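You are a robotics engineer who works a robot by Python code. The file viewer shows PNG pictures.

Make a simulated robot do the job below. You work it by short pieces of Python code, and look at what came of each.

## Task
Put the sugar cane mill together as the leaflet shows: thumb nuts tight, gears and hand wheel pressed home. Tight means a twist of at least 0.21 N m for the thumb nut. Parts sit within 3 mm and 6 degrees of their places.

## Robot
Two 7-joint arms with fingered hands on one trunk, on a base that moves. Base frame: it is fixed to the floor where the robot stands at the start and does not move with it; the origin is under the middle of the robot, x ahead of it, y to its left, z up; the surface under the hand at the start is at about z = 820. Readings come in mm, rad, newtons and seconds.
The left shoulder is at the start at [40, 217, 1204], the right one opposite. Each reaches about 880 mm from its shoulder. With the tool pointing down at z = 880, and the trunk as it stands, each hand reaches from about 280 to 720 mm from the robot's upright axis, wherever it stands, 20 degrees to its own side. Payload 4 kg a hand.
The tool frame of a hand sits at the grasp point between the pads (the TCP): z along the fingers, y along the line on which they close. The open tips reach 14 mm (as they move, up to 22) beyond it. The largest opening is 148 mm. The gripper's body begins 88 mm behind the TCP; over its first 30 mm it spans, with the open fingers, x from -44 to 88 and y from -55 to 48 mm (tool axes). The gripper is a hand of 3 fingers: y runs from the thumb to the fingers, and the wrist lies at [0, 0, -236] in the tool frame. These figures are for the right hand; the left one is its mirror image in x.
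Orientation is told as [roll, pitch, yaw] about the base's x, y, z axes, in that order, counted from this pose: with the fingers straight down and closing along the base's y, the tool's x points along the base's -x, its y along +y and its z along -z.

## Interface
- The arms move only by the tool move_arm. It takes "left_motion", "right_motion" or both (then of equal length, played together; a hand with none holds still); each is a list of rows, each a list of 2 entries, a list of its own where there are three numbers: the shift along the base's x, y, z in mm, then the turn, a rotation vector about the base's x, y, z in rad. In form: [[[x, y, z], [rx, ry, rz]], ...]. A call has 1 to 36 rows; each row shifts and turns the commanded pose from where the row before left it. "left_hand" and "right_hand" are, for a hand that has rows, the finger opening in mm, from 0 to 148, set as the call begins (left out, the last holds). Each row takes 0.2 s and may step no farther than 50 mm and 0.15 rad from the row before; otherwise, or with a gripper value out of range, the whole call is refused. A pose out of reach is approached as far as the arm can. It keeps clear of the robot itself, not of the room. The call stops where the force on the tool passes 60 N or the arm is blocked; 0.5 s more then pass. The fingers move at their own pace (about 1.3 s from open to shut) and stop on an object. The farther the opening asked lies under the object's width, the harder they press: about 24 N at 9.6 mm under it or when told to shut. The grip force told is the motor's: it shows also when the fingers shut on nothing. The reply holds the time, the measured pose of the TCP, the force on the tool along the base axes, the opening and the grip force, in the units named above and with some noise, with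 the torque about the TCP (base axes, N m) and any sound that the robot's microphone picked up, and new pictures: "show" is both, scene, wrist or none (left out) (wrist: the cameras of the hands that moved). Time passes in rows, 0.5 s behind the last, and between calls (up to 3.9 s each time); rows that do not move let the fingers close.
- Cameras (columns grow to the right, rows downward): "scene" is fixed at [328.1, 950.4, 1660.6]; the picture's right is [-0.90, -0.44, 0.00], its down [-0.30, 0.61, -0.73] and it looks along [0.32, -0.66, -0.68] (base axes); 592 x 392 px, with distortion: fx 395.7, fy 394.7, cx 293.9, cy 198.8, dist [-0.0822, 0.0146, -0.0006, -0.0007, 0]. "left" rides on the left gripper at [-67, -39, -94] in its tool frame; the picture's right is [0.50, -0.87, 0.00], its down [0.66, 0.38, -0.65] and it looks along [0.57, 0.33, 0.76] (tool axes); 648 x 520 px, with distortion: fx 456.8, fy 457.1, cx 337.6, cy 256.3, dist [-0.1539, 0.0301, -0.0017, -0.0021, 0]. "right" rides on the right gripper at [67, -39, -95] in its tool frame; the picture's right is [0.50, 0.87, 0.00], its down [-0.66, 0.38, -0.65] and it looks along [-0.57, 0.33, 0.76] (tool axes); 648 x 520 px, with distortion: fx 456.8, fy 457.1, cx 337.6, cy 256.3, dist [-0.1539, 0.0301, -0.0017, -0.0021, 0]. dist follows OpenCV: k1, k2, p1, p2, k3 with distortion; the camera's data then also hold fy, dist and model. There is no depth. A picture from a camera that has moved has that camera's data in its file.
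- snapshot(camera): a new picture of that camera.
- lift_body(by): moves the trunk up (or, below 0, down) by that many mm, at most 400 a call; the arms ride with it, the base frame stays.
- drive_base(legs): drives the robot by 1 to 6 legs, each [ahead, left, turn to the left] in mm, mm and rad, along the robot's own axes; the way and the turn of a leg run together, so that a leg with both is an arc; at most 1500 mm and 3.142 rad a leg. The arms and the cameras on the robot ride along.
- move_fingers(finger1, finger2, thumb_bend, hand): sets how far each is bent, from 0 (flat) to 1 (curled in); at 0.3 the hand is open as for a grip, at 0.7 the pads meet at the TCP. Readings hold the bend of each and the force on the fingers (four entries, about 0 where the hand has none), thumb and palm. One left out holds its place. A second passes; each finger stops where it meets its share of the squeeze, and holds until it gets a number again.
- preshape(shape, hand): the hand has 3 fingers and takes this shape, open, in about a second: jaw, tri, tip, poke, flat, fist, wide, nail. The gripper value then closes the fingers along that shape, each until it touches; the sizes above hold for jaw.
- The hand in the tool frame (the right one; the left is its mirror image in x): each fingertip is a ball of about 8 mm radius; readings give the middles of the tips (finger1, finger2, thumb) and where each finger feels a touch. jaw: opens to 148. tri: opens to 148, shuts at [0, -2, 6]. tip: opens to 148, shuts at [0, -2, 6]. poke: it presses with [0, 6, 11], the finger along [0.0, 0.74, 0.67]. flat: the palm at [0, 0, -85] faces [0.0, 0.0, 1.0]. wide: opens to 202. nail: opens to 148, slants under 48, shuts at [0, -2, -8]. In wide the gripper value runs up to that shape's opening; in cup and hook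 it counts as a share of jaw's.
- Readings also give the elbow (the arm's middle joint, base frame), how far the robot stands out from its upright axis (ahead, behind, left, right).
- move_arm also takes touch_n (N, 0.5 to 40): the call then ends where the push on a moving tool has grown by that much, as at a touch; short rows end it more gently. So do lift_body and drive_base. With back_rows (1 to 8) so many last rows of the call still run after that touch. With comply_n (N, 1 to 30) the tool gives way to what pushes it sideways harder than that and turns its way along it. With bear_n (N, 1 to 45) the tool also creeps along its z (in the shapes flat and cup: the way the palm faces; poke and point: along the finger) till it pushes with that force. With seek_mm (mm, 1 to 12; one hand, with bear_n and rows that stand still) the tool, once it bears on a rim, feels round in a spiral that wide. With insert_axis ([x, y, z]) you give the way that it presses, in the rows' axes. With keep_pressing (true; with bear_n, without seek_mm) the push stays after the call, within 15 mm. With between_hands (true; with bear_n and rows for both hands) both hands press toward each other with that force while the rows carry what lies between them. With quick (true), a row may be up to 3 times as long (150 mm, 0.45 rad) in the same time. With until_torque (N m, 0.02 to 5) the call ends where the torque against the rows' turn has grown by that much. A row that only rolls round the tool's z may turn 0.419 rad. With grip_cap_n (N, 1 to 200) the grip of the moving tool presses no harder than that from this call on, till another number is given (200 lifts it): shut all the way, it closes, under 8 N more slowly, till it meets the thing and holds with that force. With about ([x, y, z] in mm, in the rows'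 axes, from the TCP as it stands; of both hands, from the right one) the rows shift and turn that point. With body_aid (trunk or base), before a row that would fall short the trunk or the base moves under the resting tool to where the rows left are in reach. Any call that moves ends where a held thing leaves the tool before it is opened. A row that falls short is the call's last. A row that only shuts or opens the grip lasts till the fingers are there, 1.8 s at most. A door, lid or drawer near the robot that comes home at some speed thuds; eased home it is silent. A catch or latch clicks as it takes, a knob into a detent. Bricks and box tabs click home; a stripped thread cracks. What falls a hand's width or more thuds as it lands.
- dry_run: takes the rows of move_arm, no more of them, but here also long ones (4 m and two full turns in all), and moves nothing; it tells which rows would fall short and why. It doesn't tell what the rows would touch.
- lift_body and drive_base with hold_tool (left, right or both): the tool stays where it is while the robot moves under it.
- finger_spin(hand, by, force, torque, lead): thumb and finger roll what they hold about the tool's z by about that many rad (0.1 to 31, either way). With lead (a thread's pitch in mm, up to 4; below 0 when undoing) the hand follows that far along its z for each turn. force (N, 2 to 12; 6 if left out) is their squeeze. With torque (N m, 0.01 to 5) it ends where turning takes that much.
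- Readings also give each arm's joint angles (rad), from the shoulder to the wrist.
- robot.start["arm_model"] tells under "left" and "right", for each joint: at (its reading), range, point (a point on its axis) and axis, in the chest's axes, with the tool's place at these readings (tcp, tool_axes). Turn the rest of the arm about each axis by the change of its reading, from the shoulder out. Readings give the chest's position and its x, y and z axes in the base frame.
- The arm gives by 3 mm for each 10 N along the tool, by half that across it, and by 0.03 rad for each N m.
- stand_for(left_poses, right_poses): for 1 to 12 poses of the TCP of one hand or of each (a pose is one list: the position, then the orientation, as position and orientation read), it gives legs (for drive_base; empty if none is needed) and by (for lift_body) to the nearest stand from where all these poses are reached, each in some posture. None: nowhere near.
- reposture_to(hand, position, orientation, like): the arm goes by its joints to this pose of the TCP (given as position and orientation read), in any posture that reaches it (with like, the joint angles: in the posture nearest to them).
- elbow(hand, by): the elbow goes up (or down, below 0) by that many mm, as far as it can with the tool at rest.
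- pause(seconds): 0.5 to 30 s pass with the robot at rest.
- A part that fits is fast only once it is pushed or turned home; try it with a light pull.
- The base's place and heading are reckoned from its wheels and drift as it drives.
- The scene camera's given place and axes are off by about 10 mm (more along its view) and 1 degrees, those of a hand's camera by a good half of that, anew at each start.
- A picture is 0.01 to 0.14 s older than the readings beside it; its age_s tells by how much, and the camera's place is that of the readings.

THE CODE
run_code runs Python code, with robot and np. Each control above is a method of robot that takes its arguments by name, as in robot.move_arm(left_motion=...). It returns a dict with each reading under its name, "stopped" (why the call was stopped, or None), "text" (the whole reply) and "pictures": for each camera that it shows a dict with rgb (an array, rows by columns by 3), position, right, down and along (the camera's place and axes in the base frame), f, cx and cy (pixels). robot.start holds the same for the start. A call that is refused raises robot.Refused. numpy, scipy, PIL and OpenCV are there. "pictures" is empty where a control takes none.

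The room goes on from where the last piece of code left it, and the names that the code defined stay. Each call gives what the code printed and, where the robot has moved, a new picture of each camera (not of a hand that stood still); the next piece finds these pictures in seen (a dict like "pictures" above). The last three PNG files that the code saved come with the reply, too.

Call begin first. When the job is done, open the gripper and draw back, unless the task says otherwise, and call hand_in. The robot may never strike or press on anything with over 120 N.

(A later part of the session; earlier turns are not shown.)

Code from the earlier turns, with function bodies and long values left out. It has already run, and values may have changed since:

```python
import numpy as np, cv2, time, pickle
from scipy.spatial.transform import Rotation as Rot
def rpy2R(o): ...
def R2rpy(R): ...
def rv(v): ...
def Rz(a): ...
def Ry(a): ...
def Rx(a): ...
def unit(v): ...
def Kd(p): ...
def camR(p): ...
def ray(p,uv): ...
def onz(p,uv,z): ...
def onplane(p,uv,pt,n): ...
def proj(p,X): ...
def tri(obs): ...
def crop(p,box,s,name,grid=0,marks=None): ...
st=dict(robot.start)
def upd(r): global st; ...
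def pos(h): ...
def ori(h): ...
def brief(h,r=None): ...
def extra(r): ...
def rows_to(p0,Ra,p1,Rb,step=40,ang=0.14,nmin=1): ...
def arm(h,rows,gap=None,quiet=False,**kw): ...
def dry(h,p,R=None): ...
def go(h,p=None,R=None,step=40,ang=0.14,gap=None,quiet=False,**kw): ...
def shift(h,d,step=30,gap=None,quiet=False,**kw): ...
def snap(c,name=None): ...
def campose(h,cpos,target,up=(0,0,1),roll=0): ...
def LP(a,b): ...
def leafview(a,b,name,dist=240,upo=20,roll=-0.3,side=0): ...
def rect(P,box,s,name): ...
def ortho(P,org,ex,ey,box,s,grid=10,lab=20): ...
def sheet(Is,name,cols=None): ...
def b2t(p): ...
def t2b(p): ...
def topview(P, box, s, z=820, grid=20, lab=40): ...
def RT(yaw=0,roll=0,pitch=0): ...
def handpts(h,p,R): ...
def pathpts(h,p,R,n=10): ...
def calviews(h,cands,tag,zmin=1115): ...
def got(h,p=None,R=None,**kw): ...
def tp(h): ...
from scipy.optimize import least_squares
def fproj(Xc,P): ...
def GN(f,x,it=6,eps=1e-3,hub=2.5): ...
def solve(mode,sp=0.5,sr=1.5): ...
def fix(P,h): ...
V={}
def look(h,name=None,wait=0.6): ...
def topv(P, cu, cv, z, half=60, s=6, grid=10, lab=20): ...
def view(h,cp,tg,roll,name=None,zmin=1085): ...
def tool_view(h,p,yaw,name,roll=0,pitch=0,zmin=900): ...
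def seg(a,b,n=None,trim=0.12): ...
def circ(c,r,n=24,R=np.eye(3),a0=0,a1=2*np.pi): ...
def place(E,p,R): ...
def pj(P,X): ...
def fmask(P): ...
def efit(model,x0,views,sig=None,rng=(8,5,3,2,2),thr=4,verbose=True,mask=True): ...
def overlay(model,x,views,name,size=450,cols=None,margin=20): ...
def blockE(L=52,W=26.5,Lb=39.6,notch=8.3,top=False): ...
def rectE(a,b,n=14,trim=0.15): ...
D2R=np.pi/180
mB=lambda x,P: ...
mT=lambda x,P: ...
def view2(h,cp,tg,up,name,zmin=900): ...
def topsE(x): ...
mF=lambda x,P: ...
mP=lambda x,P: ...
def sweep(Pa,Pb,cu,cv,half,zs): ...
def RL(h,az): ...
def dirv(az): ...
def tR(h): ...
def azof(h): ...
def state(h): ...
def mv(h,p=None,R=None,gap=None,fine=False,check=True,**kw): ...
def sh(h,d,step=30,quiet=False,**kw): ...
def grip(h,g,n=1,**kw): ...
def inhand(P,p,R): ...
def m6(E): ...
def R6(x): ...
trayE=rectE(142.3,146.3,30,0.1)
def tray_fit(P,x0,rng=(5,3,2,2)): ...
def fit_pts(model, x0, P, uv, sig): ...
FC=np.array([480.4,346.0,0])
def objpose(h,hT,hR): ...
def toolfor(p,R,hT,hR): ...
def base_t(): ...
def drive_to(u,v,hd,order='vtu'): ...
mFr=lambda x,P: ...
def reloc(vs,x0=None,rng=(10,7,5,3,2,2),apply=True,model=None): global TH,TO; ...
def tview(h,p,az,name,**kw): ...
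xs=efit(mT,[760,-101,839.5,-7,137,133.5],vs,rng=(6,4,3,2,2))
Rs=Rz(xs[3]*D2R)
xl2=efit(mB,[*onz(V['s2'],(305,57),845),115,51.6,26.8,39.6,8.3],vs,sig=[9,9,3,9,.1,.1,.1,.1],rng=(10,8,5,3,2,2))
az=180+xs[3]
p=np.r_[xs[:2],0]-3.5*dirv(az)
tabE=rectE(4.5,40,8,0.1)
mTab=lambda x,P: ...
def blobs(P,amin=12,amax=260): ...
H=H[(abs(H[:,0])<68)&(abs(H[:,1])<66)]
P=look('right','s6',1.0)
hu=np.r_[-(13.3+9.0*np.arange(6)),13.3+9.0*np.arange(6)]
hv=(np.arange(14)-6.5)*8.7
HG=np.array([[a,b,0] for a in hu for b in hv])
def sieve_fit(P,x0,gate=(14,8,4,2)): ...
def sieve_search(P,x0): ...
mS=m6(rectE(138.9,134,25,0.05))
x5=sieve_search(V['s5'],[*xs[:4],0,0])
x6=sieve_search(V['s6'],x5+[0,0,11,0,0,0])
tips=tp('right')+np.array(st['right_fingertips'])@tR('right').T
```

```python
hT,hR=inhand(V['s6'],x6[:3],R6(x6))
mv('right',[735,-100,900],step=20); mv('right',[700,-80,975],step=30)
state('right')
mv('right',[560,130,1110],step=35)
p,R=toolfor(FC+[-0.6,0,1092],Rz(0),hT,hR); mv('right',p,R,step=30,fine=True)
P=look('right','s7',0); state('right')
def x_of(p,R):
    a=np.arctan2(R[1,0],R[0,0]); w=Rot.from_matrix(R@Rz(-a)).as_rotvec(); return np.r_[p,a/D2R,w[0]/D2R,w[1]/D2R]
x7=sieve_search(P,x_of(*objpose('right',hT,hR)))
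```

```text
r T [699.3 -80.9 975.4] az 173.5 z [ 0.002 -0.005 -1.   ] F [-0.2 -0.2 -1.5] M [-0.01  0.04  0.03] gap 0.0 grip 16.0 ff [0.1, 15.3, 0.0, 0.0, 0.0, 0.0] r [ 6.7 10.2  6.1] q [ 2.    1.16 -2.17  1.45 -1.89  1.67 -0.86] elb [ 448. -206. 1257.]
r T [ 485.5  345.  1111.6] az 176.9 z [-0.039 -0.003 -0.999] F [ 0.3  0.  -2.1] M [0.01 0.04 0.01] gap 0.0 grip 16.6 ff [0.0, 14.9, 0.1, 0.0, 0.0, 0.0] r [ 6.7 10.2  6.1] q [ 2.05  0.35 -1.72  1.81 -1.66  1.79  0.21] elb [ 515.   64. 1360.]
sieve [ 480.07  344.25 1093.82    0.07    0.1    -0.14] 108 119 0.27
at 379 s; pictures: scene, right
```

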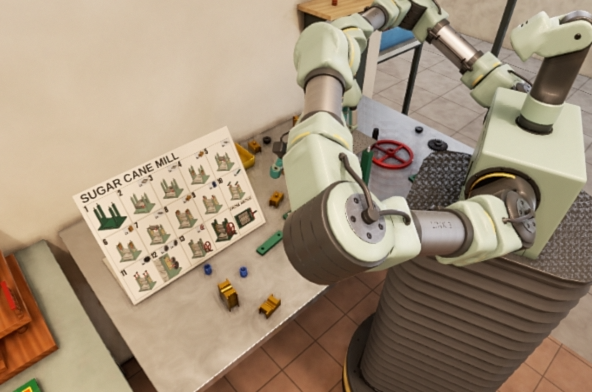

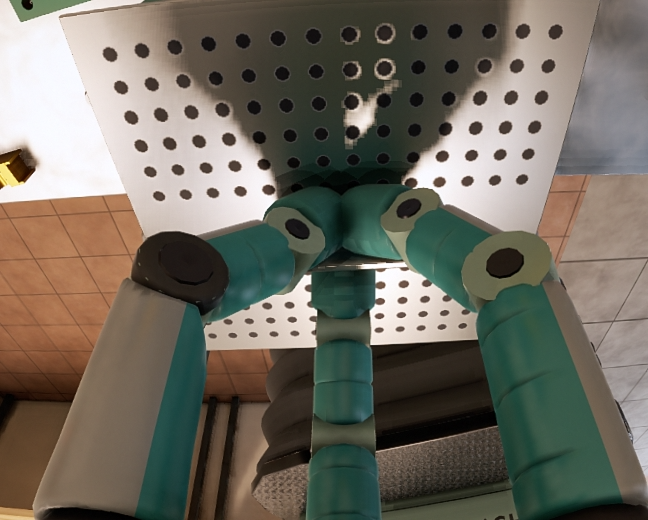

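```python
p,R=toolfor(FC+[-0.6,0,1000],Rz(0),hT,hR); mv('right',p,R,step=20); state('right')
p,R=toolfor(FC+[-0.6,0,900],Rz(0),hT,hR); mv('right',p,R,step=20,fine=True)
P=look('right','s8',0); state('right')
x8=sieve_search(P,x_of(*objpose('right',hT,hR)))
xb=efit(m6(trayE),[479.3,346,871,-90,0,0],[P],sig=[3,3,.5,.5,.01,.01],rng=(5,3,2)); overlay(m6(trayE),xb,[P],'a.png',900);
```

```text
r T [ 484.2  346.6 1017.1] az 177.2 z [-0.038 -0.008 -0.999] F [ 0.1  0.7 -1.5] M [-0.    0.01  0.02] gap 0.0 grip 15.5 ff [0.0, 14.7, 0.0, 0.1, 0.0, 0.0] r [ 6.7 10.2  6.1] q [ 1.88  0.34 -1.79  1.89 -1.78  1.64  0.35] elb [ 537.   76. 1303.]
r T [486.9 347.2 918.7] az 177.1 z [-0.036 -0.013 -0.999] F [-0.1 -0.2 -1.4] M [-0.    0.01  0.01] gap 0.0 grip 16.4 ff [0.0, 14.5, 0.0, 0.0, 0.1, 0.0] r [ 6.7 10.2  6.1] q [ 1.7   0.32 -1.89  1.89 -1.94  1.51  0.45] elb [ 547.   87. 1239.]
sieve [482.54 346.9  900.2    0.32  -0.42  -0.31] 110 117 0.28
fit [480.2  345.33 870.99 -90.37  -0.    -0.  ] n [37] med 0.5 sd [0.2  0.07 0.11 0.09 0.01 0.01]
at 384 s; pictures: scene, right, a.png
```

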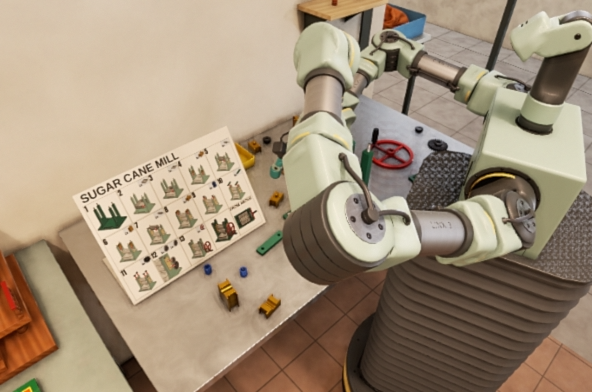

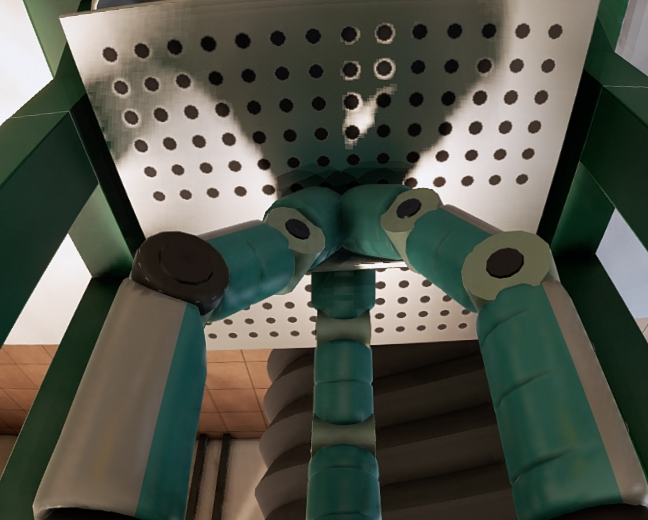

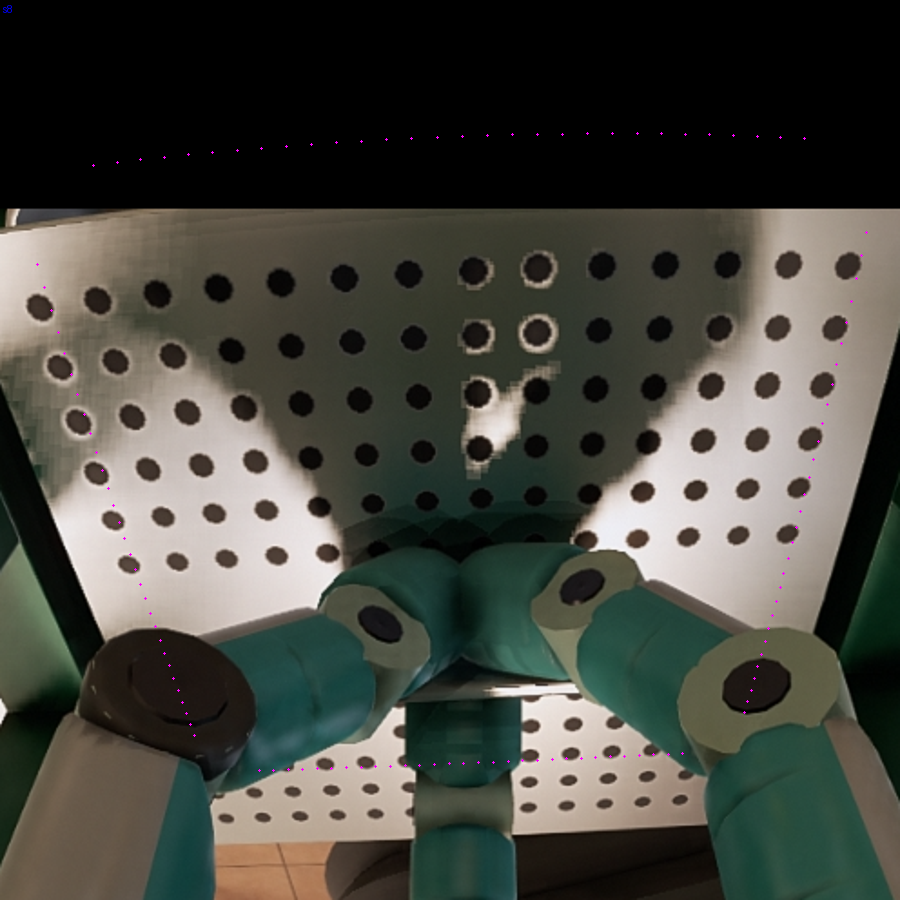

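```python
CMD={}
def resync(h): CMD[h]=(pos(h),ori(h))
def arm(h,rows,gap=None,quiet=False,**kw):
    a={h+'_motion':rows}
    if gap is not None: a[h+'_hand']=gap
    if h not in CMD: resync(h)
    r=upd(robot.move_arm(**a,**kw))
    p,R=CMD[h]
    for d,w in rows: p=p+np.array(d); R=rv(w)@R
    e=pos(h)-p; w=Rot.from_matrix(ori(h)@R.T).as_rotvec()
    moved=sum(np.linalg.norm(d)+100*np.linalg.norm(w_) for d,w_ in rows)
    if r['stopped'] or any(k in kw for k in('bear_n','comply_n','seek_mm','about','body_aid')) or np.linalg.norm(e)>6 or np.linalg.norm(w)>0.05: resync(h)
    else:
        al=0.35 if moved>8 else 0.1 if moved>0 else 0
        if np.linalg.norm(st[h+'_force'])>4: al=0
        CMD[h]=(p+al*e,rv(al*w)@R)
    if not quiet:
        brief(h,r); e=extra(r)
        if e: print('   ',e)
    return r
def go(h,p=None,R=None,step=40,ang=0.14,gap=None,quiet=False,**kw):
    if h not in CMD: resync(h)
    p0,Ra=CMD[h]; p=p0 if p is None else np.array(p,float); R=Ra if R is None else R
    rows=rows_to(p0,Ra,p,R,step,ang)
    for i in range(0,len(rows),36):
        r=arm(h,rows[i:i+36],gap=gap,quiet=quiet or i+36<len(rows),**kw)
        if r['stopped']:
            print('STOP',r['stopped'][:120]); break
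    return r
def mv(h,p=None,R=None,gap=None,check=True,soft=False,**kw):
    if h not in CMD: resync(h)
    p=b2t(CMD[h][0]) if p is None else np.array(p,float); R=CMD[h][1] if R is None else R
    if check and (np.linalg.norm(p-tp(h))>25 or np.linalg.norm(Rot.from_matrix(R@ori(h).T).as_rotvec())>0.1):
        t=dry(h,t2b(p),R)['text']
        if 'every row' not in t: raise RuntimeError(t)
    r=got(h,p,R,gap=gap,quiet=True,**kw)
    if r['stopped'] and not soft: state(h); raise RuntimeError('stopped: '+r['stopped'])
    return r
resync('right'); resync('left')
p,R=toolfor(FC+[-0.4,0,893],Rz(0),hT,hR); mv('right',p,R,step=4); state('right'); print(objpose('right',hT,hR)[0])
p,R=toolfor(FC+[-0.4,0,862],Rz(0),hT,hR); r=mv('right',p,R,step=4,touch_n=3,soft=True); state('right'); print(objpose('right',hT,hR)[0])
if not r['stopped']:
    p,R=toolfor(FC+[-0.4,0,846],Rz(0),hT,hR); r=mv('right',p,R,step=1.5,touch_n=2.5,soft=True); state('right'); print(objpose('right',hT,hR)[0])
```

```text
r T [486.4 345.7 910.4] az 177.1 z [-0.037  0.003 -0.999] F [-0.5  0.1 -2.1] M [ 0.   -0.01  0.02] gap 0.0 grip 16.0 ff [0.0, 14.6, 0.0, 0.0, 0.0, 0.1] r [ 6.7 10.2  6.1] q [ 1.68  0.33 -1.89  1.9  -1.96  1.49  0.47] elb [ 548.   82. 1233.]
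[481.265 345.316 892.682]
r T [485.1 346.5 878.6] az 177.2 z [-0.035 -0.    -0.999] F [-0.8 -1.4 -1.5] M [-0.01 -0.    0.02] gap 0.0 grip 15.6 ff [0.1, 14.7, 0.0, 0.1, 0.0, 0.1] r [ 6.7 10.2  6.1] q [ 1.62  0.31 -1.92  1.88 -2.01  1.46  0.49] elb [ 551.   88. 1210.]
[479.992 346.117 860.869]
STOP stopped in row 6 (right hand): the force on the tool changed by as much as was asked; the commanded pose now lies on the
r T [483.7 348.3 874.9] az 177.2 z [-0.037 -0.001 -0.999] F [-0.4  0.  -1.3] M [-0.04  0.01 -0.02] gap 0.0 grip 16.3 ff [0.1, 15.2, 0.0, 0.0, 0.1, 0.1] r [ 6.7 10.2  6.1] q [ 1.61  0.31 -1.92  1.87 -2.02  1.45  0.49] elb [ 549.   90. 1204.]
[478.558 347.918 857.183]
at 389 s; pictures: scene, right
```

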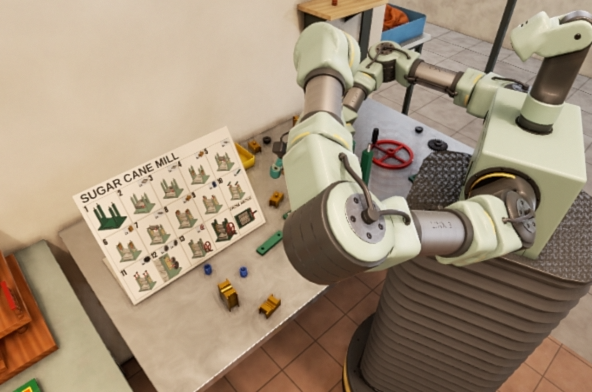

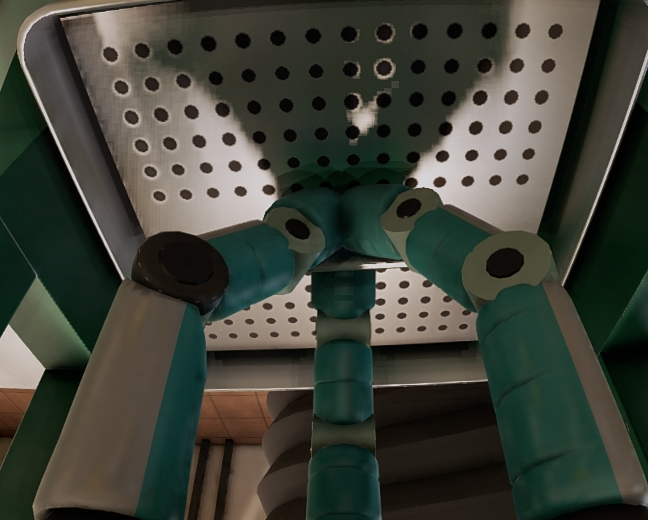

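```python
P=look('right','s9',1.0); print(st['right_mean force'])
x9=sieve_search(P,x_of(*objpose('right',hT,hR)))
def rimE(a,b,r=10):
    E=[rectE(a,b,30,0.09)]
    for k,(su,sv) in enumerate([(1,1),(-1,1),(-1,-1),(1,-1)]): E.append(circ([su*(a/2-r),sv*(b/2-r),0],r,4,a0=k*np.pi/2,a1=(k+1)*np.pi/2))
    return np.vstack(E)
ortho(P,FC+[0,0,871],[0,-1,0],[1,0,0],(-90,-90,90,90),6).save('a.png')
```

```text
[0.22, 0.05, -1.39]
sieve [479.95 347.67 857.46   0.56   0.09  -0.11] 109 113 0.27
at 390 s; pictures: scene, a.png
```

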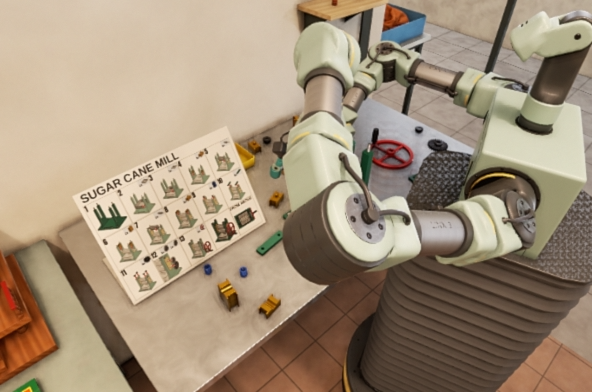

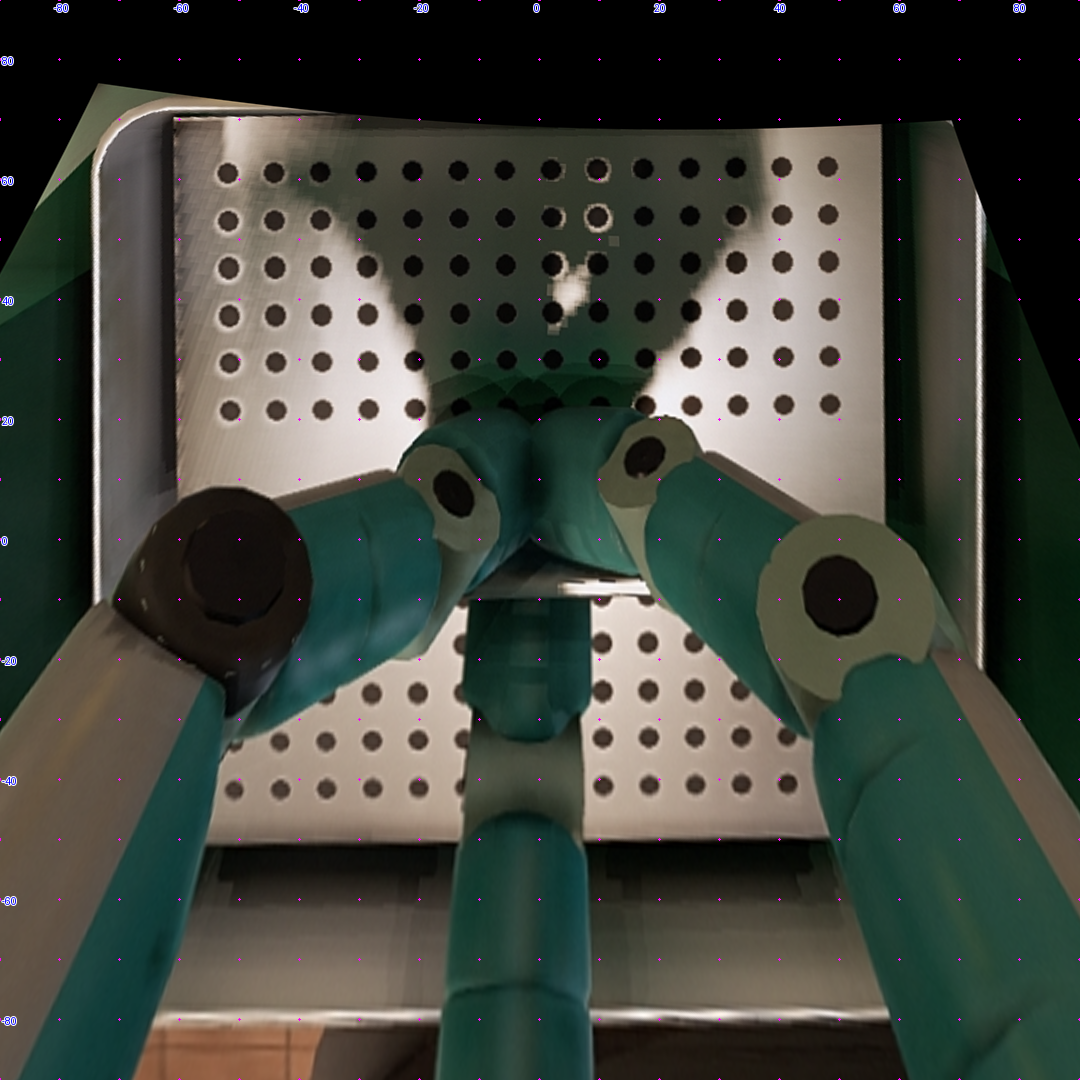

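```python
sh('right',[-0.6,-1.6,0],step=1)
r=sh('right',[0,0,-6],step=1,touch_n=4)
P=look('right','s10',1.0); print(st['right_mean force'])
x9=sieve_search(P,x_of(*objpose('right',hT,hR)))
ortho(P,FC+[0,0,872.5],[0,-1,0],[1,0,0],(-90,-90,90,90),6).save('a.png')
```

```text
r T [484.2 347.  875.9] az 177.3 z [-0.036  0.    -0.999] F [-0.  -0.4 -1.2] M [ 0.02 -0.    0.  ] gap 0.0 grip 15.8 ff [0.0, 15.2, 0.0, 0.0, 0.0, 0.1] r [ 6.7 10.2  6.1] q [ 1.61  0.32 -1.92  1.88 -2.02  1.45  0.49] elb [ 551.   87. 1205.]
    {'right_touch': [None, [-5.0, 2.6, 5.1], None], 'stops so far': 1}
r T [484.3 346.5 875.6] az 177.3 z [-0.037 -0.001 -0.999] F [ 0.6  0.1 -0.8] M [-0.01  0.01  0.01] gap 0.0 grip 16.0 ff [0.0, 15.3, 0.0, 0.1, 0.0, 0.0] r [ 6.7 10.2  6.1] q [ 1.61  0.32 -1.92  1.88 -2.02  1.45  0.49] elb [ 551.   87. 1205.]
    {'right_touch': [None, [-5.5, 4.2, 5.8], None], 'stops so far': 1, 'stopped in row 4 (right hand)': "the force on the tool changed by as much as was asked; the commanded pose now lies on the row's line, as far along as the tool got"}
[-0.08, 0.23, -1.59]
sieve [479.19 345.5  857.89   0.63   0.06  -0.03] 109 115 0.28
at 392 s; pictures: scene, a.png
```

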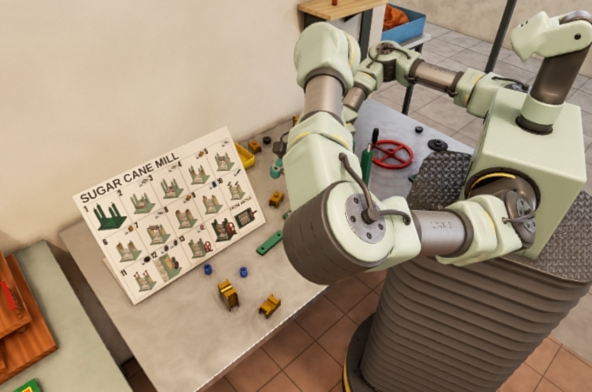

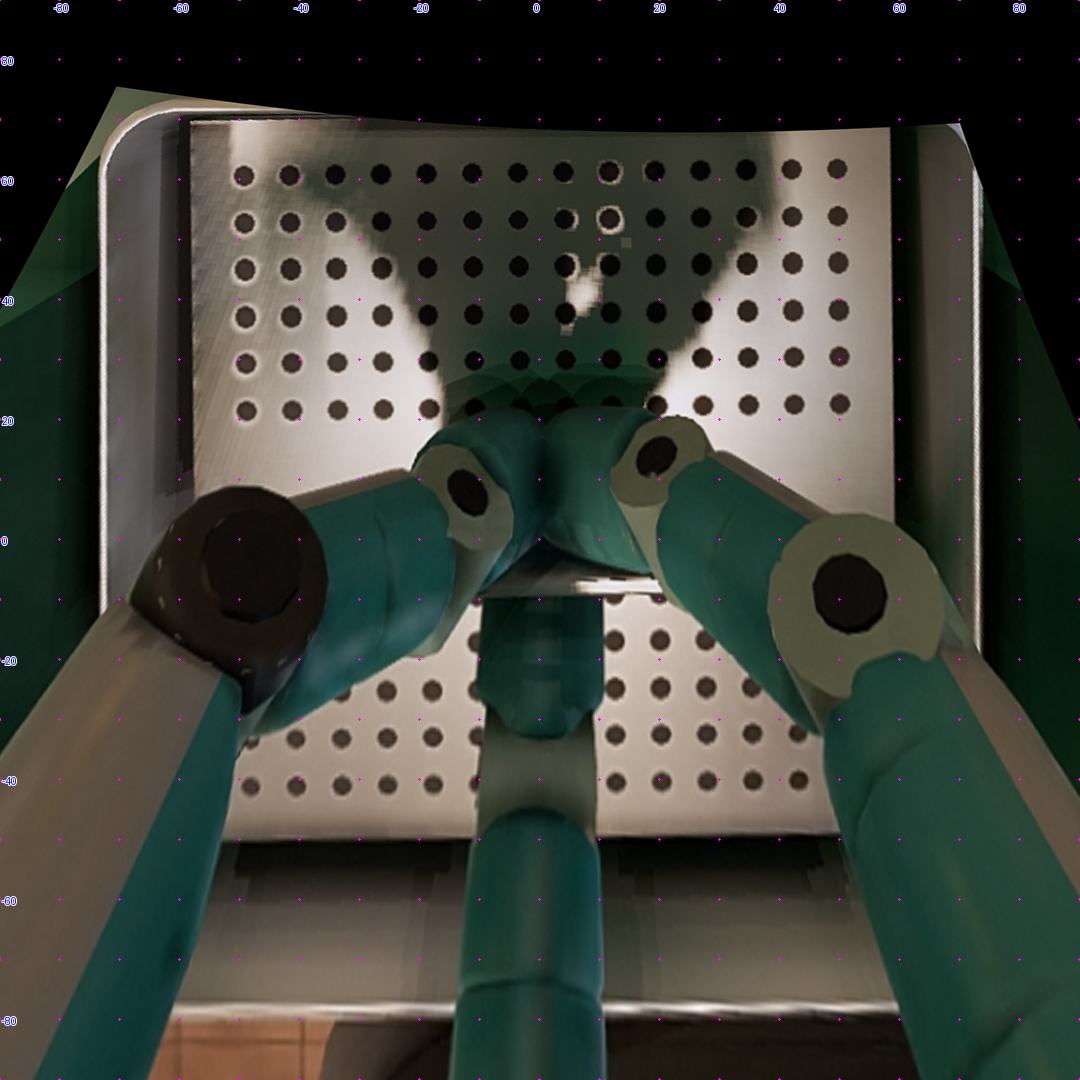

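```python
sh('right',[0,0,-0.8],step=1,quiet=True)
grip('right',30,2,grip_cap_n=200)
mv('right',tp('right')+[0,0,40],step=10)
P=look('right','s11',0.5); x9=sieve_search(P,[479.5,345.7,857,0.5,0,0])
mv('right',[484,346,1100],RL('right',180),gap=60)
P=look('right','s12',0.5)
ortho(V['s11'],FC+[0,0,873],[0,-1,0],[1,0,0],(-90,-90,90,90),5).save('a.png')
```

```text
r T [484.1 345.  874.2] az 177.2 z [-0.037  0.001 -0.999] F [ 0.6 -0.1  0.3] M [0.02 0.01 0.02] gap 31.1 grip 0.0 ff [0.0, 0.0, 0.1, 0.1, 0.0, 0.0] r [24.4 23.7 24. ] q [ 1.61  0.32 -1.92  1.88 -2.02  1.45  0.5 ] elb [ 550.   87. 1206.]
    {'left_mean force': [-0.14, 0.17, 0.1], 'right_mean force': [0.37, -0.27, 0.6], 'stops so far': 1}
sieve [478.97 345.27 857.02   0.57   0.06  -0.06] 115 121 0.26
at 398 s; pictures: scene, right, a.png
```

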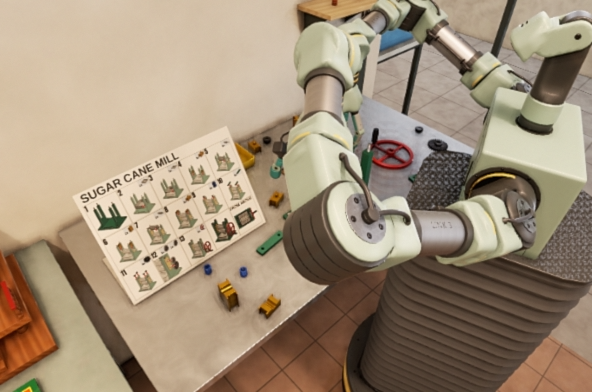

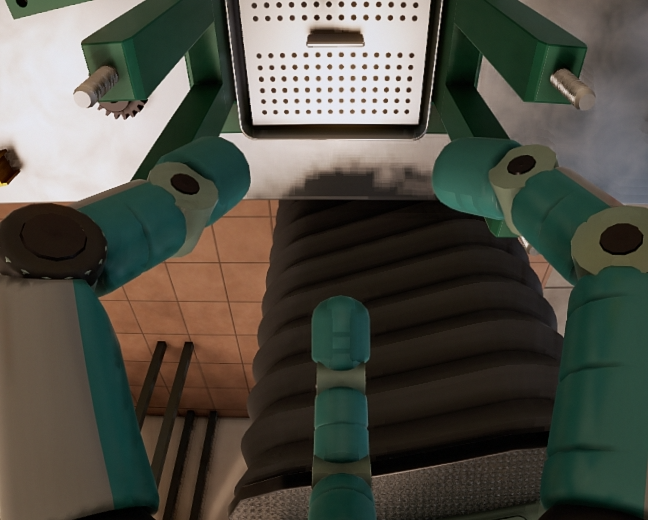

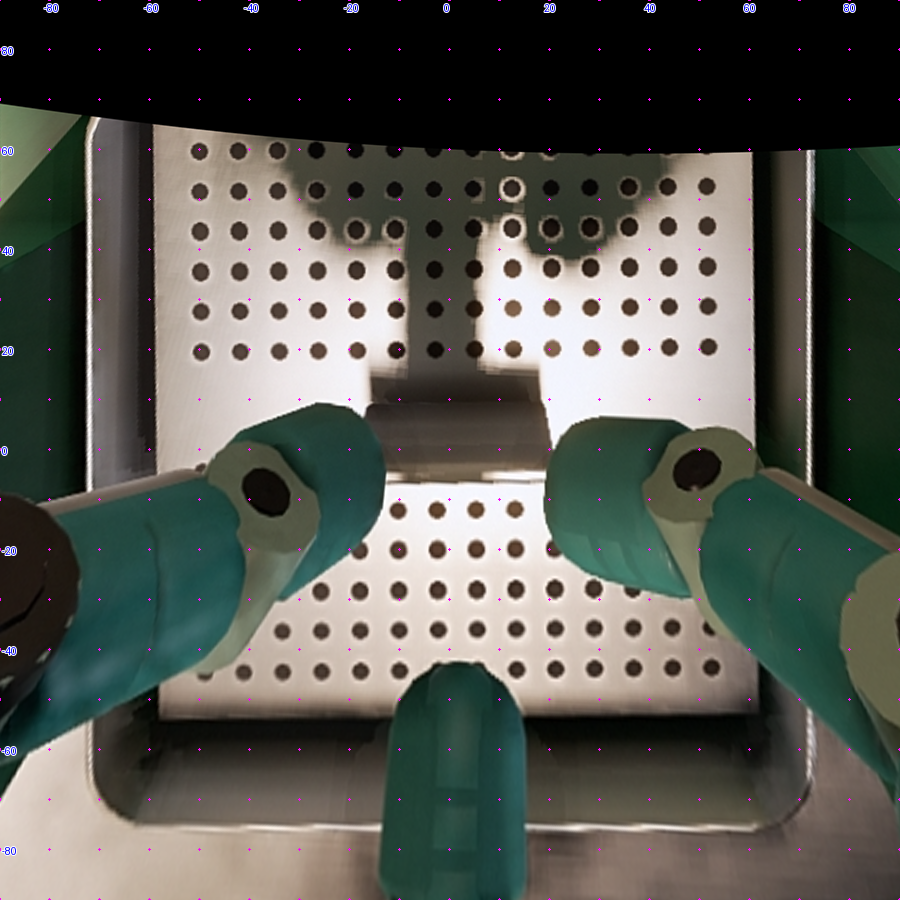

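```python
def fing(h,f1=None,f2=None,th=None,quiet=False):
    a={k:v for k,v in dict(finger1=f1,finger2=f2,thumb_bend=th).items() if v is not None}
    r=upd(robot.move_fingers(hand=h,**a))
    if not quiet: state(h); print('   bend',st[h+'_bend'],'tips',st[h+'_fingertips'],r.get(h+'_touch'))
    return r
BE=blockE(51.6,26.8,39.6,8.3); BT=blockE(51.6,26.8,39.6,8.3,top=True)
mB4=lambda x,P: place(BE,x[:3],Rz(x[3]*D2R))
mv('right',[600,100,1100],RL('right',160))
psi=xl2[3]
mv('right',[720,30,960],RT(psi*D2R))
fing('right',0.64,0.64,0.48)
p=np.r_[xl2[:2],0]+15*dirv(psi+90)
mv('right',p+[0,0,885],RT(psi*D2R),step=20); state('right')
P=look('right','b0'); x=efit(mB4,[*xl2[:2],845,psi],[P],sig=[5,5,0.3,5],rng=(8,5,3,2)); overlay(mB4,x,[P],'a.png',700,margin=60);
```

```text
r T [718.8  30.3 959.9] az 148.6 z [-0.002 -0.001 -1.   ] F [-0.3 -0.3 -0.2] M [-0.02  0.02  0.01] gap 45.4 grip 0.2 ff [0.1, 0.0, 0.0, 0.0, 0.0, 0.1] r [19.4 20.  48.1] q [ 1.84  0.95 -2.03  1.42 -1.87  1.62 -0.22] elb [ 496. -141. 1252.]
   bend [0.64, 0.64, 0.48] tips [[17.1, 9.1, 5.4], [-17.3, 10.1, 5.2], [-0.5, -48.1, 5.5]] None
r T [765.6  28.7 885.1] az 148.6 z [-0.003  0.001 -1.   ] F [-0.1  0.4 -0.3] M [-0.04 -0.02 -0.01] gap 45.4 grip 0.2 ff [0.0, 0.0, 0.0, 0.1, 0.0, 0.1] r [19.4 18.2 49.3] q [ 1.62  0.82 -1.99  1.1  -1.79  1.49 -0.34] elb [ 523.  -94. 1201.]
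fit [778.5   37.   845.08 118.19] n [72] med 0.23 sd [0.08 0.07 0.18 0.1 ]
at 406 s; pictures: scene, right, a.png
```

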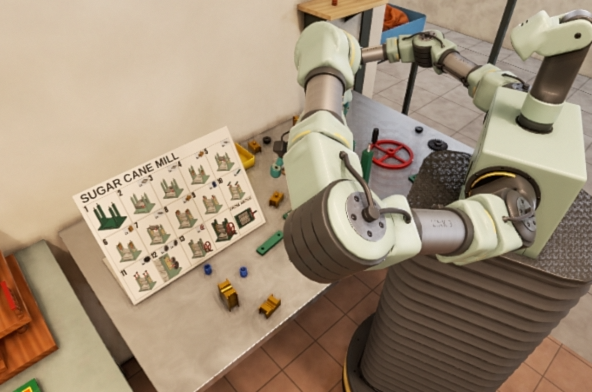

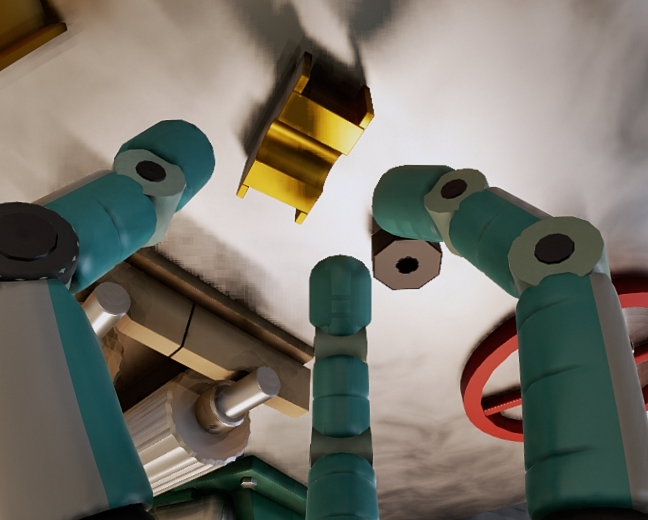

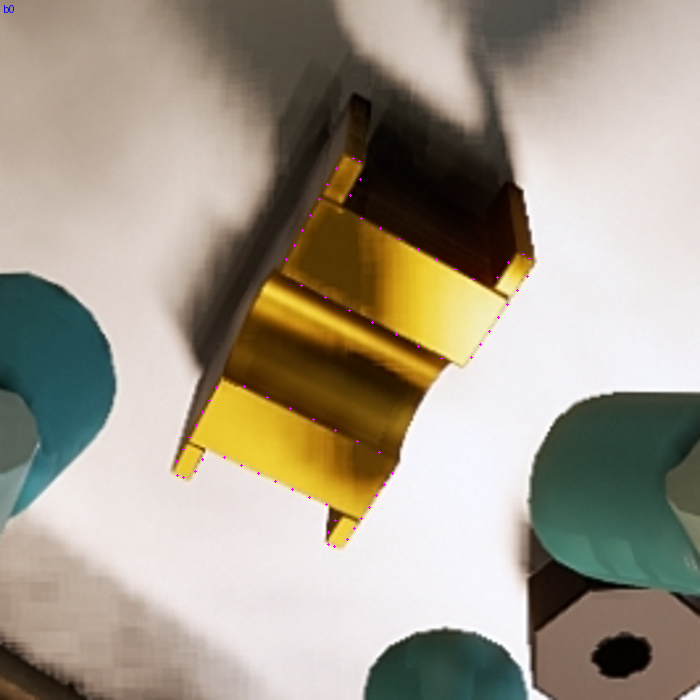

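```python
xl2=x.copy(); psi=x[3]
p=np.r_[x[:2],0]+15.5*dirv(psi+90)
mv('right',p+[0,0,855],RT(psi*D2R),step=15)
r=mv('right',p+[0,0,838.5],step=3,touch_n=3,soft=True); state('right')
sh('right',-3*dirv(psi+90),step=1.5)
r=fing('right',th=0.72)
r=upd(robot.pause(seconds=1)); state('right'); print(st['right_fingertips'],r.get('right_touch'))
```

```text
r T [763.8  28.8 839. ] az 148.2 z [-0.002  0.001 -1.   ] F [-0.1  0.5 -0.3] M [-0.01 -0.04  0.02] gap 45.4 grip 0.1 ff [0.0, 0.0, 0.1, 0.0, 0.0, 0.0] r [19.4 18.2 49.3] q [ 1.52  0.8  -1.96  1.04 -1.78  1.4  -0.32] elb [ 528.  -89. 1176.]
r T [767.5  30.9 838.4] az 148.2 z [-0.001  0.    -1.   ] F [ 0.4 -0.6  0.4] M [ 0.   -0.01  0.01] gap 45.4 grip 0.1 ff [0.0, 0.1, 0.0, 0.1, 0.0, 0.1] r [19.4 18.2 49.3] q [ 1.52  0.79 -1.96  1.03 -1.78  1.4  -0.33] elb [ 528.  -84. 1174.]
    {'stops so far': 1}
r T [767.3  31.  838.6] az 148.2 z [-0.002 -0.    -1.   ] F [-0.2 -1.2  1.4] M [-0.04 -0.05  0.01] gap 25.6 grip 18.9 ff [9.7, 9.3, 0.0, 0.1, 18.7, 0.1] r [21.2 22.2 23.1] q [ 1.52  0.79 -1.96  1.03 -1.78  1.4  -0.33] elb [ 527.  -82. 1180.]
   bend [0.62, 0.62, 0.66] tips [[16.3, 13.5, 7.1], [-17.2, 14.1, 6.3], [-0.7, -23.1, 9.5]] [[15.2, 8.3, 6.8], [-16.8, 8.8, 6.1], [-0.2, -17.2, 9.8]]
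r T [767.2  30.9 838.7] az 148.2 z [-0.001  0.    -1.   ] F [-0.6 -0.8  0.6] M [ 0.03 -0.02  0.02] gap 25.9 grip 20.5 ff [11.0, 9.7, 0.0, 0.1, 20.0, 0.1] r [21.2 22.2 23.1] q [ 1.52  0.79 -1.96  1.03 -1.78  1.4  -0.32] elb [ 523.  -85. 1174.]
[[16.3, 13.5, 7.1], [-17.2, 14.1, 6.3], [-0.7, -23.1, 9.5]] [[16.2, 9.5, 6.7], [-15.7, 7.9, 6.4], [-0.1, -18.6, 10.6]]
at 412 s; pictures: scene, right
```

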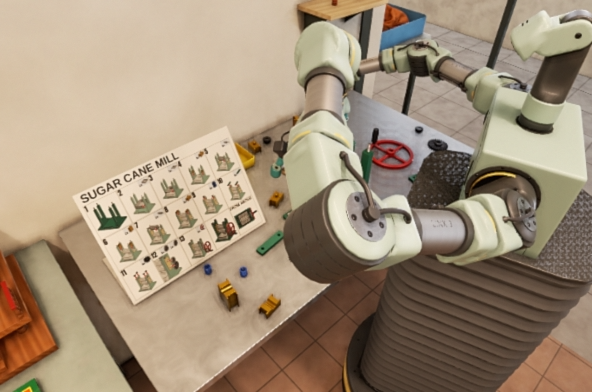

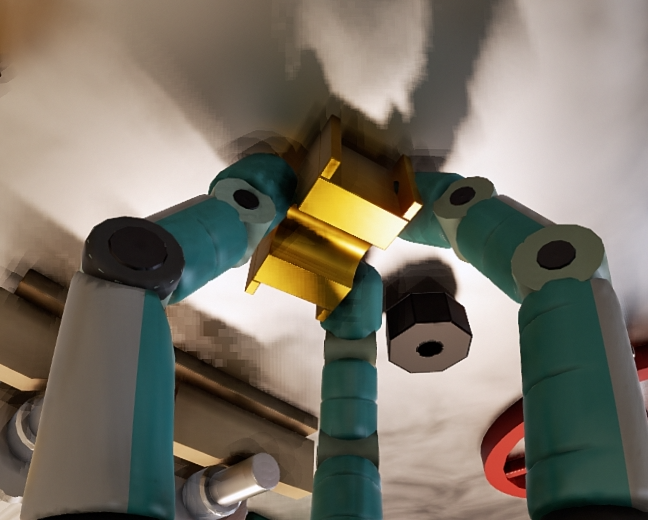

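```python
def block_model(Hh,top=False):
    base=BT if top else BE
    def m(x,P):
        R=R6(x); c=(P['position']-np.array(x[:3]))@R; E=[base]; sx=1 if P.get('sx',np.sign(c[0]))>0 else -1
        for sy in(1,-1):
            for y in(13.4,10.4): E.append(seg([sx*25.8,sy*y,0],[sx*25.8,sy*y,-Hh],6))
        return place(np.vstack(E),x[:3],R)
    return m
def fit_block(h,name,x0,Hh,top=False,rng=(12,8,5,3,2,2),out='a.png',sig=(5,5,3,5,5,5),wait=0.5):
    P=look(h,name,wait); m=block_model(Hh,top)
    x=efit(m,x0,[P],sig=sig,rng=rng); 
    if out: overlay(m,x,[P],out,700,margin=40)
    return x,P
xa,Pa=fit_block('right','b1',[*(tp('right')[:2]-5*dirv(psi+90)[:2]),845,psi,0,0],24.5,out='b.png',wait=0)
sh('right',[0,0,15],step=4)
xb,Pb=fit_block('right','b2',xa+[0,0,15,0,0,0],24.5); state('right'); print(st['right_fingertips'])
```

```text
fit [771.91  32.36 844.54 118.07  -0.19  -0.69] n [92] med 0.29 sd [0.1  0.06 0.15 0.08 0.13 0.23]
r T [768.5  29.8 853.1] az 148.2 z [-0.001  0.    -1.   ] F [ 0.1  0.5 -2.3] M [-0.01  0.02  0.01] gap 26.0 grip 19.3 ff [10.2, 9.3, 0.0, 0.1, 19.6, 0.0] r [20.5 20.4 24.8] q [ 1.55  0.8  -1.96  1.05 -1.78  1.43 -0.33] elb [ 527.  -91. 1185.]
    {'right_touch': [[16.1, 7.8, 7.0], [-15.7, 7.7, 5.2], [0.0, -19.0, 10.5]], 'stops so far': 1}
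fit [773.32  31.88 859.21 118.41   1.02   0.95] n [94] med 0.26 sd [0.1  0.07 0.15 0.09 0.14 0.25]
r T [768.5  29.8 853.3] az 148.2 z [-0.002 -0.    -1.   ] F [ 0.5 -0.4 -2. ] M [-0.01  0.02 -0.01] gap 26.0 grip 19.4 ff [10.2, 9.5, 0.0, 0.0, 19.6, 0.0] r [20.5 20.4 24.8] q [ 1.55  0.8  -1.97  1.05 -1.78  1.43 -0.33] elb [ 527.  -91. 1185.]
[[16.2, 12.6, 7.0], [-15.5, 13.3, 5.8], [-0.7, -24.8, 10.0]]
at 413 s; pictures: scene, right, b.png, a.png
```

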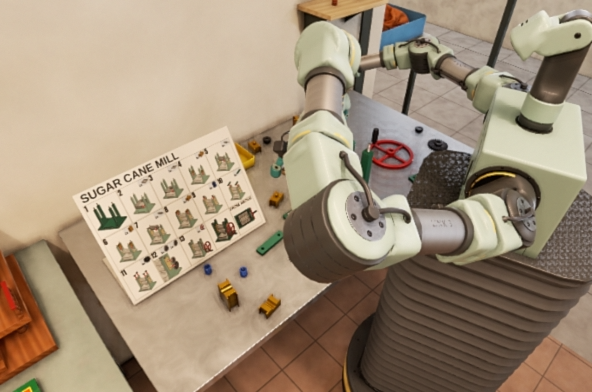

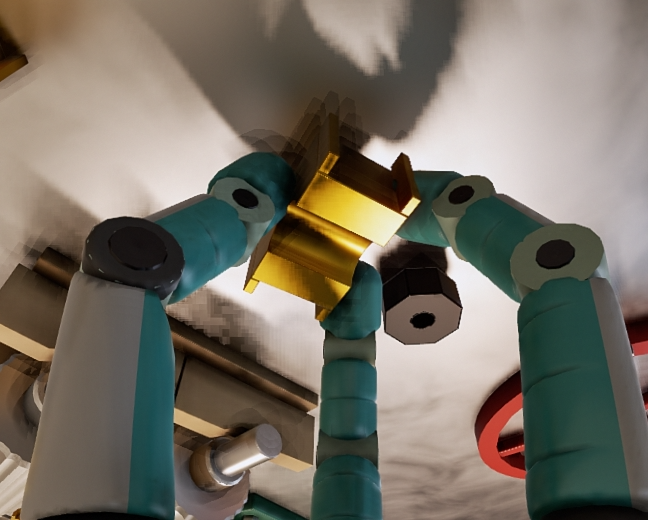

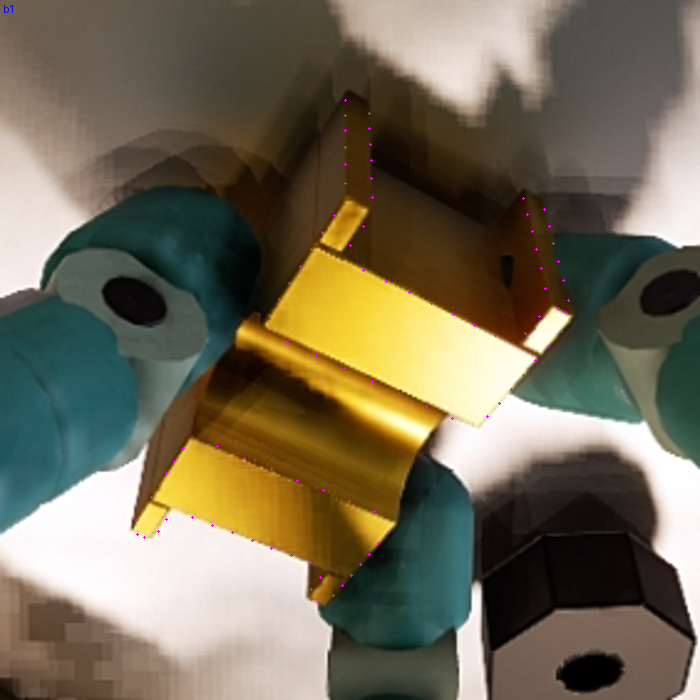

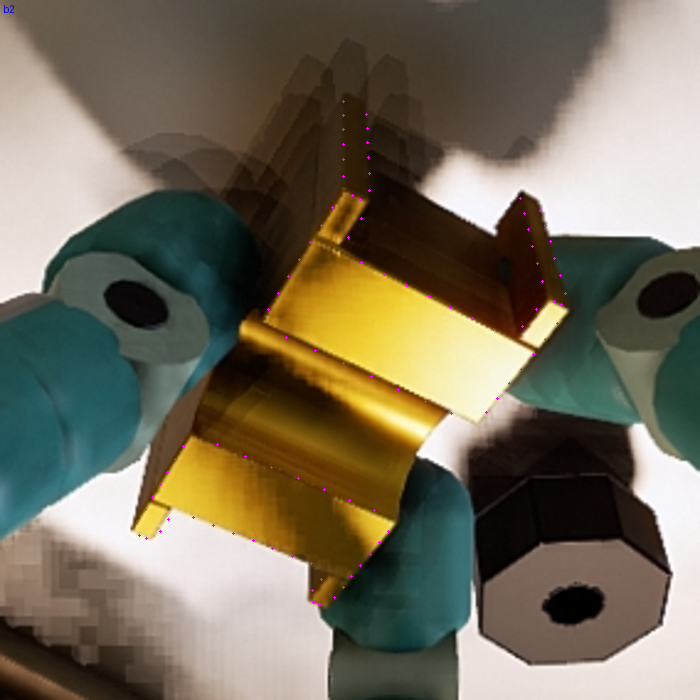

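```python
hT,hR=inhand(Pb,xb[:3],R6(xb)); print(hT)
SL={'R':FC+[0,-85.2,0],'L':FC+[0,85.2,0]}
mv('right',[740,40,930],step=25); mv('right',[640,120,1095],step=35)
p,R=toolfor(SL['R']+[0,0,1086],Rz(np.pi),hT,hR); mv('right',p,R,step=30)
xb,Pb=fit_block('right','b3',x_of(*objpose('right',hT,hR)),24.5,rng=(6,4,3,2,2),out='b.png'); state('right')
def postsE(stud=False):
    return np.vstack([place(rectE(22.2,15.3,8,0.15),[su*33.7,0,0],np.eye(3)) for su in(1,-1)])
mPo=lambda x,P: place(postsE(),x[:3],Rz(x[3]*D2R))
overlay(mPo,[*SL['R'][:2],1034.9,0],[Pb],'a.png',900,margin=40);
```

```text
[ 0.406 -5.187 -5.924]
fit [ 477.78  260.21 1083.02 -178.48   -5.32    3.3 ] n [64] med 0.53 sd [0.14 0.12 0.24 0.14 0.41 0.22]
r T [ 478.8  256.3 1081.8] az -150.2 z [ 0.028  0.004 -1.   ] F [-0.1 -0.2 -2.1] M [-0.02  0.04  0.01] gap 25.2 grip 19.6 ff [10.1, 9.4, 0.0, 0.1, 19.4, 0.1] r [20.5 20.4 24.8] q [ 2.07  0.58 -1.78  2.14 -1.73  1.7  -0.24] elb [ 512.  -21. 1352.]
at 419 s; pictures: scene, right, b.png, a.png
```

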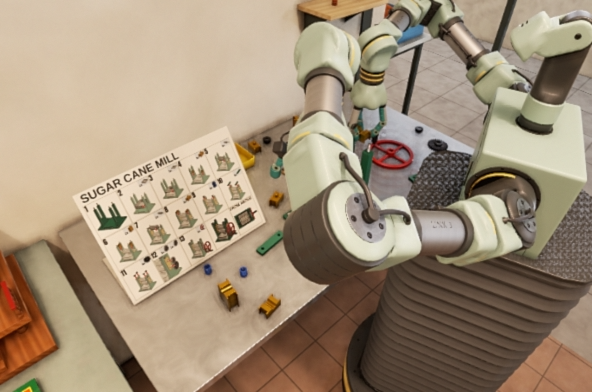

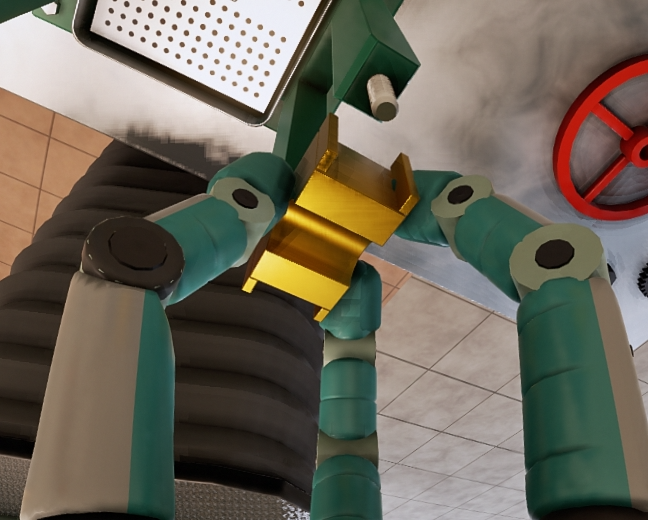

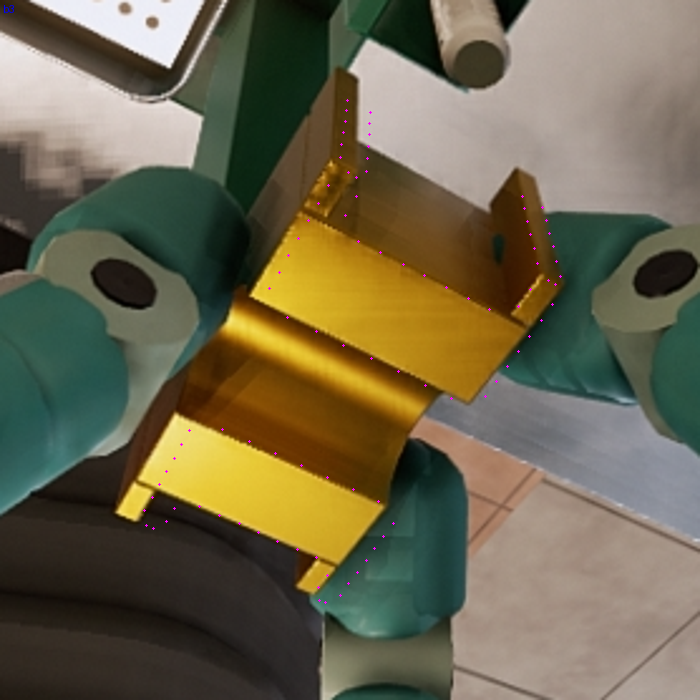

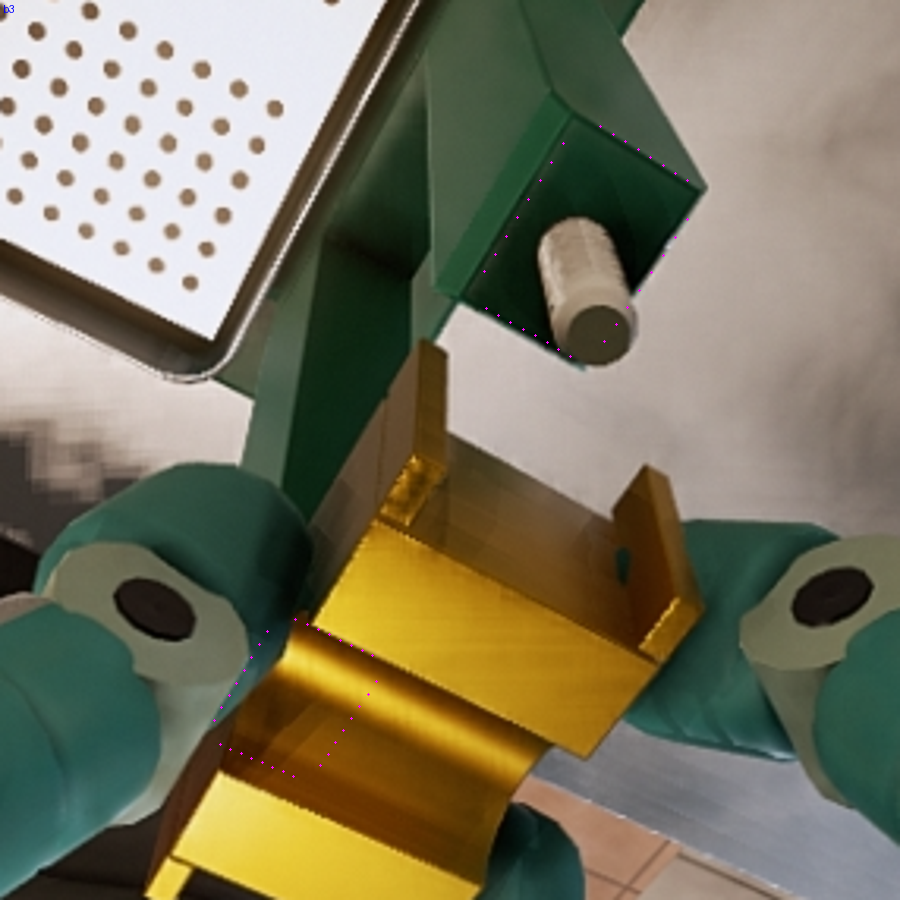

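```python
def cR_(P): return np.array([P['right'],P['down'],P['along']]).T
def incam(P,x): return (np.array(x[:3])-P['position'])@cR_(P), cR_(P).T@R6(x)
def fromcam(P,c): return x_of(P['position']+cR_(P)@c[0],cR_(P)@c[1])
cB=incam(V['b2'],efit(block_model(24.5),[773.32,31.88,859.21,118.41,1.02,0.95],[V['b2']],sig=(5,5,3,5,5,5),rng=(2,2)))
xb=efit(block_model(24.5),fromcam(Pb,cB),[Pb],sig=(5,5,3,5,5,5),rng=(4,3,2,2))
mP1=lambda x,P: place(rectE(x[3],x[4],8,0.15),x[:3],np.eye(3))
xp=efit(mP1,[514.1,260.8,1034.9,22.2,15.5],[Pb],sig=(3,3,.01,3,3),rng=(5,3,2,2),mask=False)
sheet(overlay(block_model(24.5),xb,[Pb],None,700)+overlay(mP1,xp,[Pb],None,700,margin=40),'a.png')
```

```text
fit [773.31  31.88 859.2  118.4    1.03   0.95] n [94] med 0.27 sd [0.1  0.07 0.15 0.09 0.14 0.25]
fit [ 480.25  263.41 1086.87  180.05   -1.14   -0.38] n [90] med 0.28 sd [0.09 0.06 0.15 0.08 0.22 0.15]
fit [ 513.71  261.43 1034.9    22.82   16.07] n [30] med 0.0 sd [0.04 0.05 0.01 0.08 0.09]
at 419 s; pictures: a.png
```

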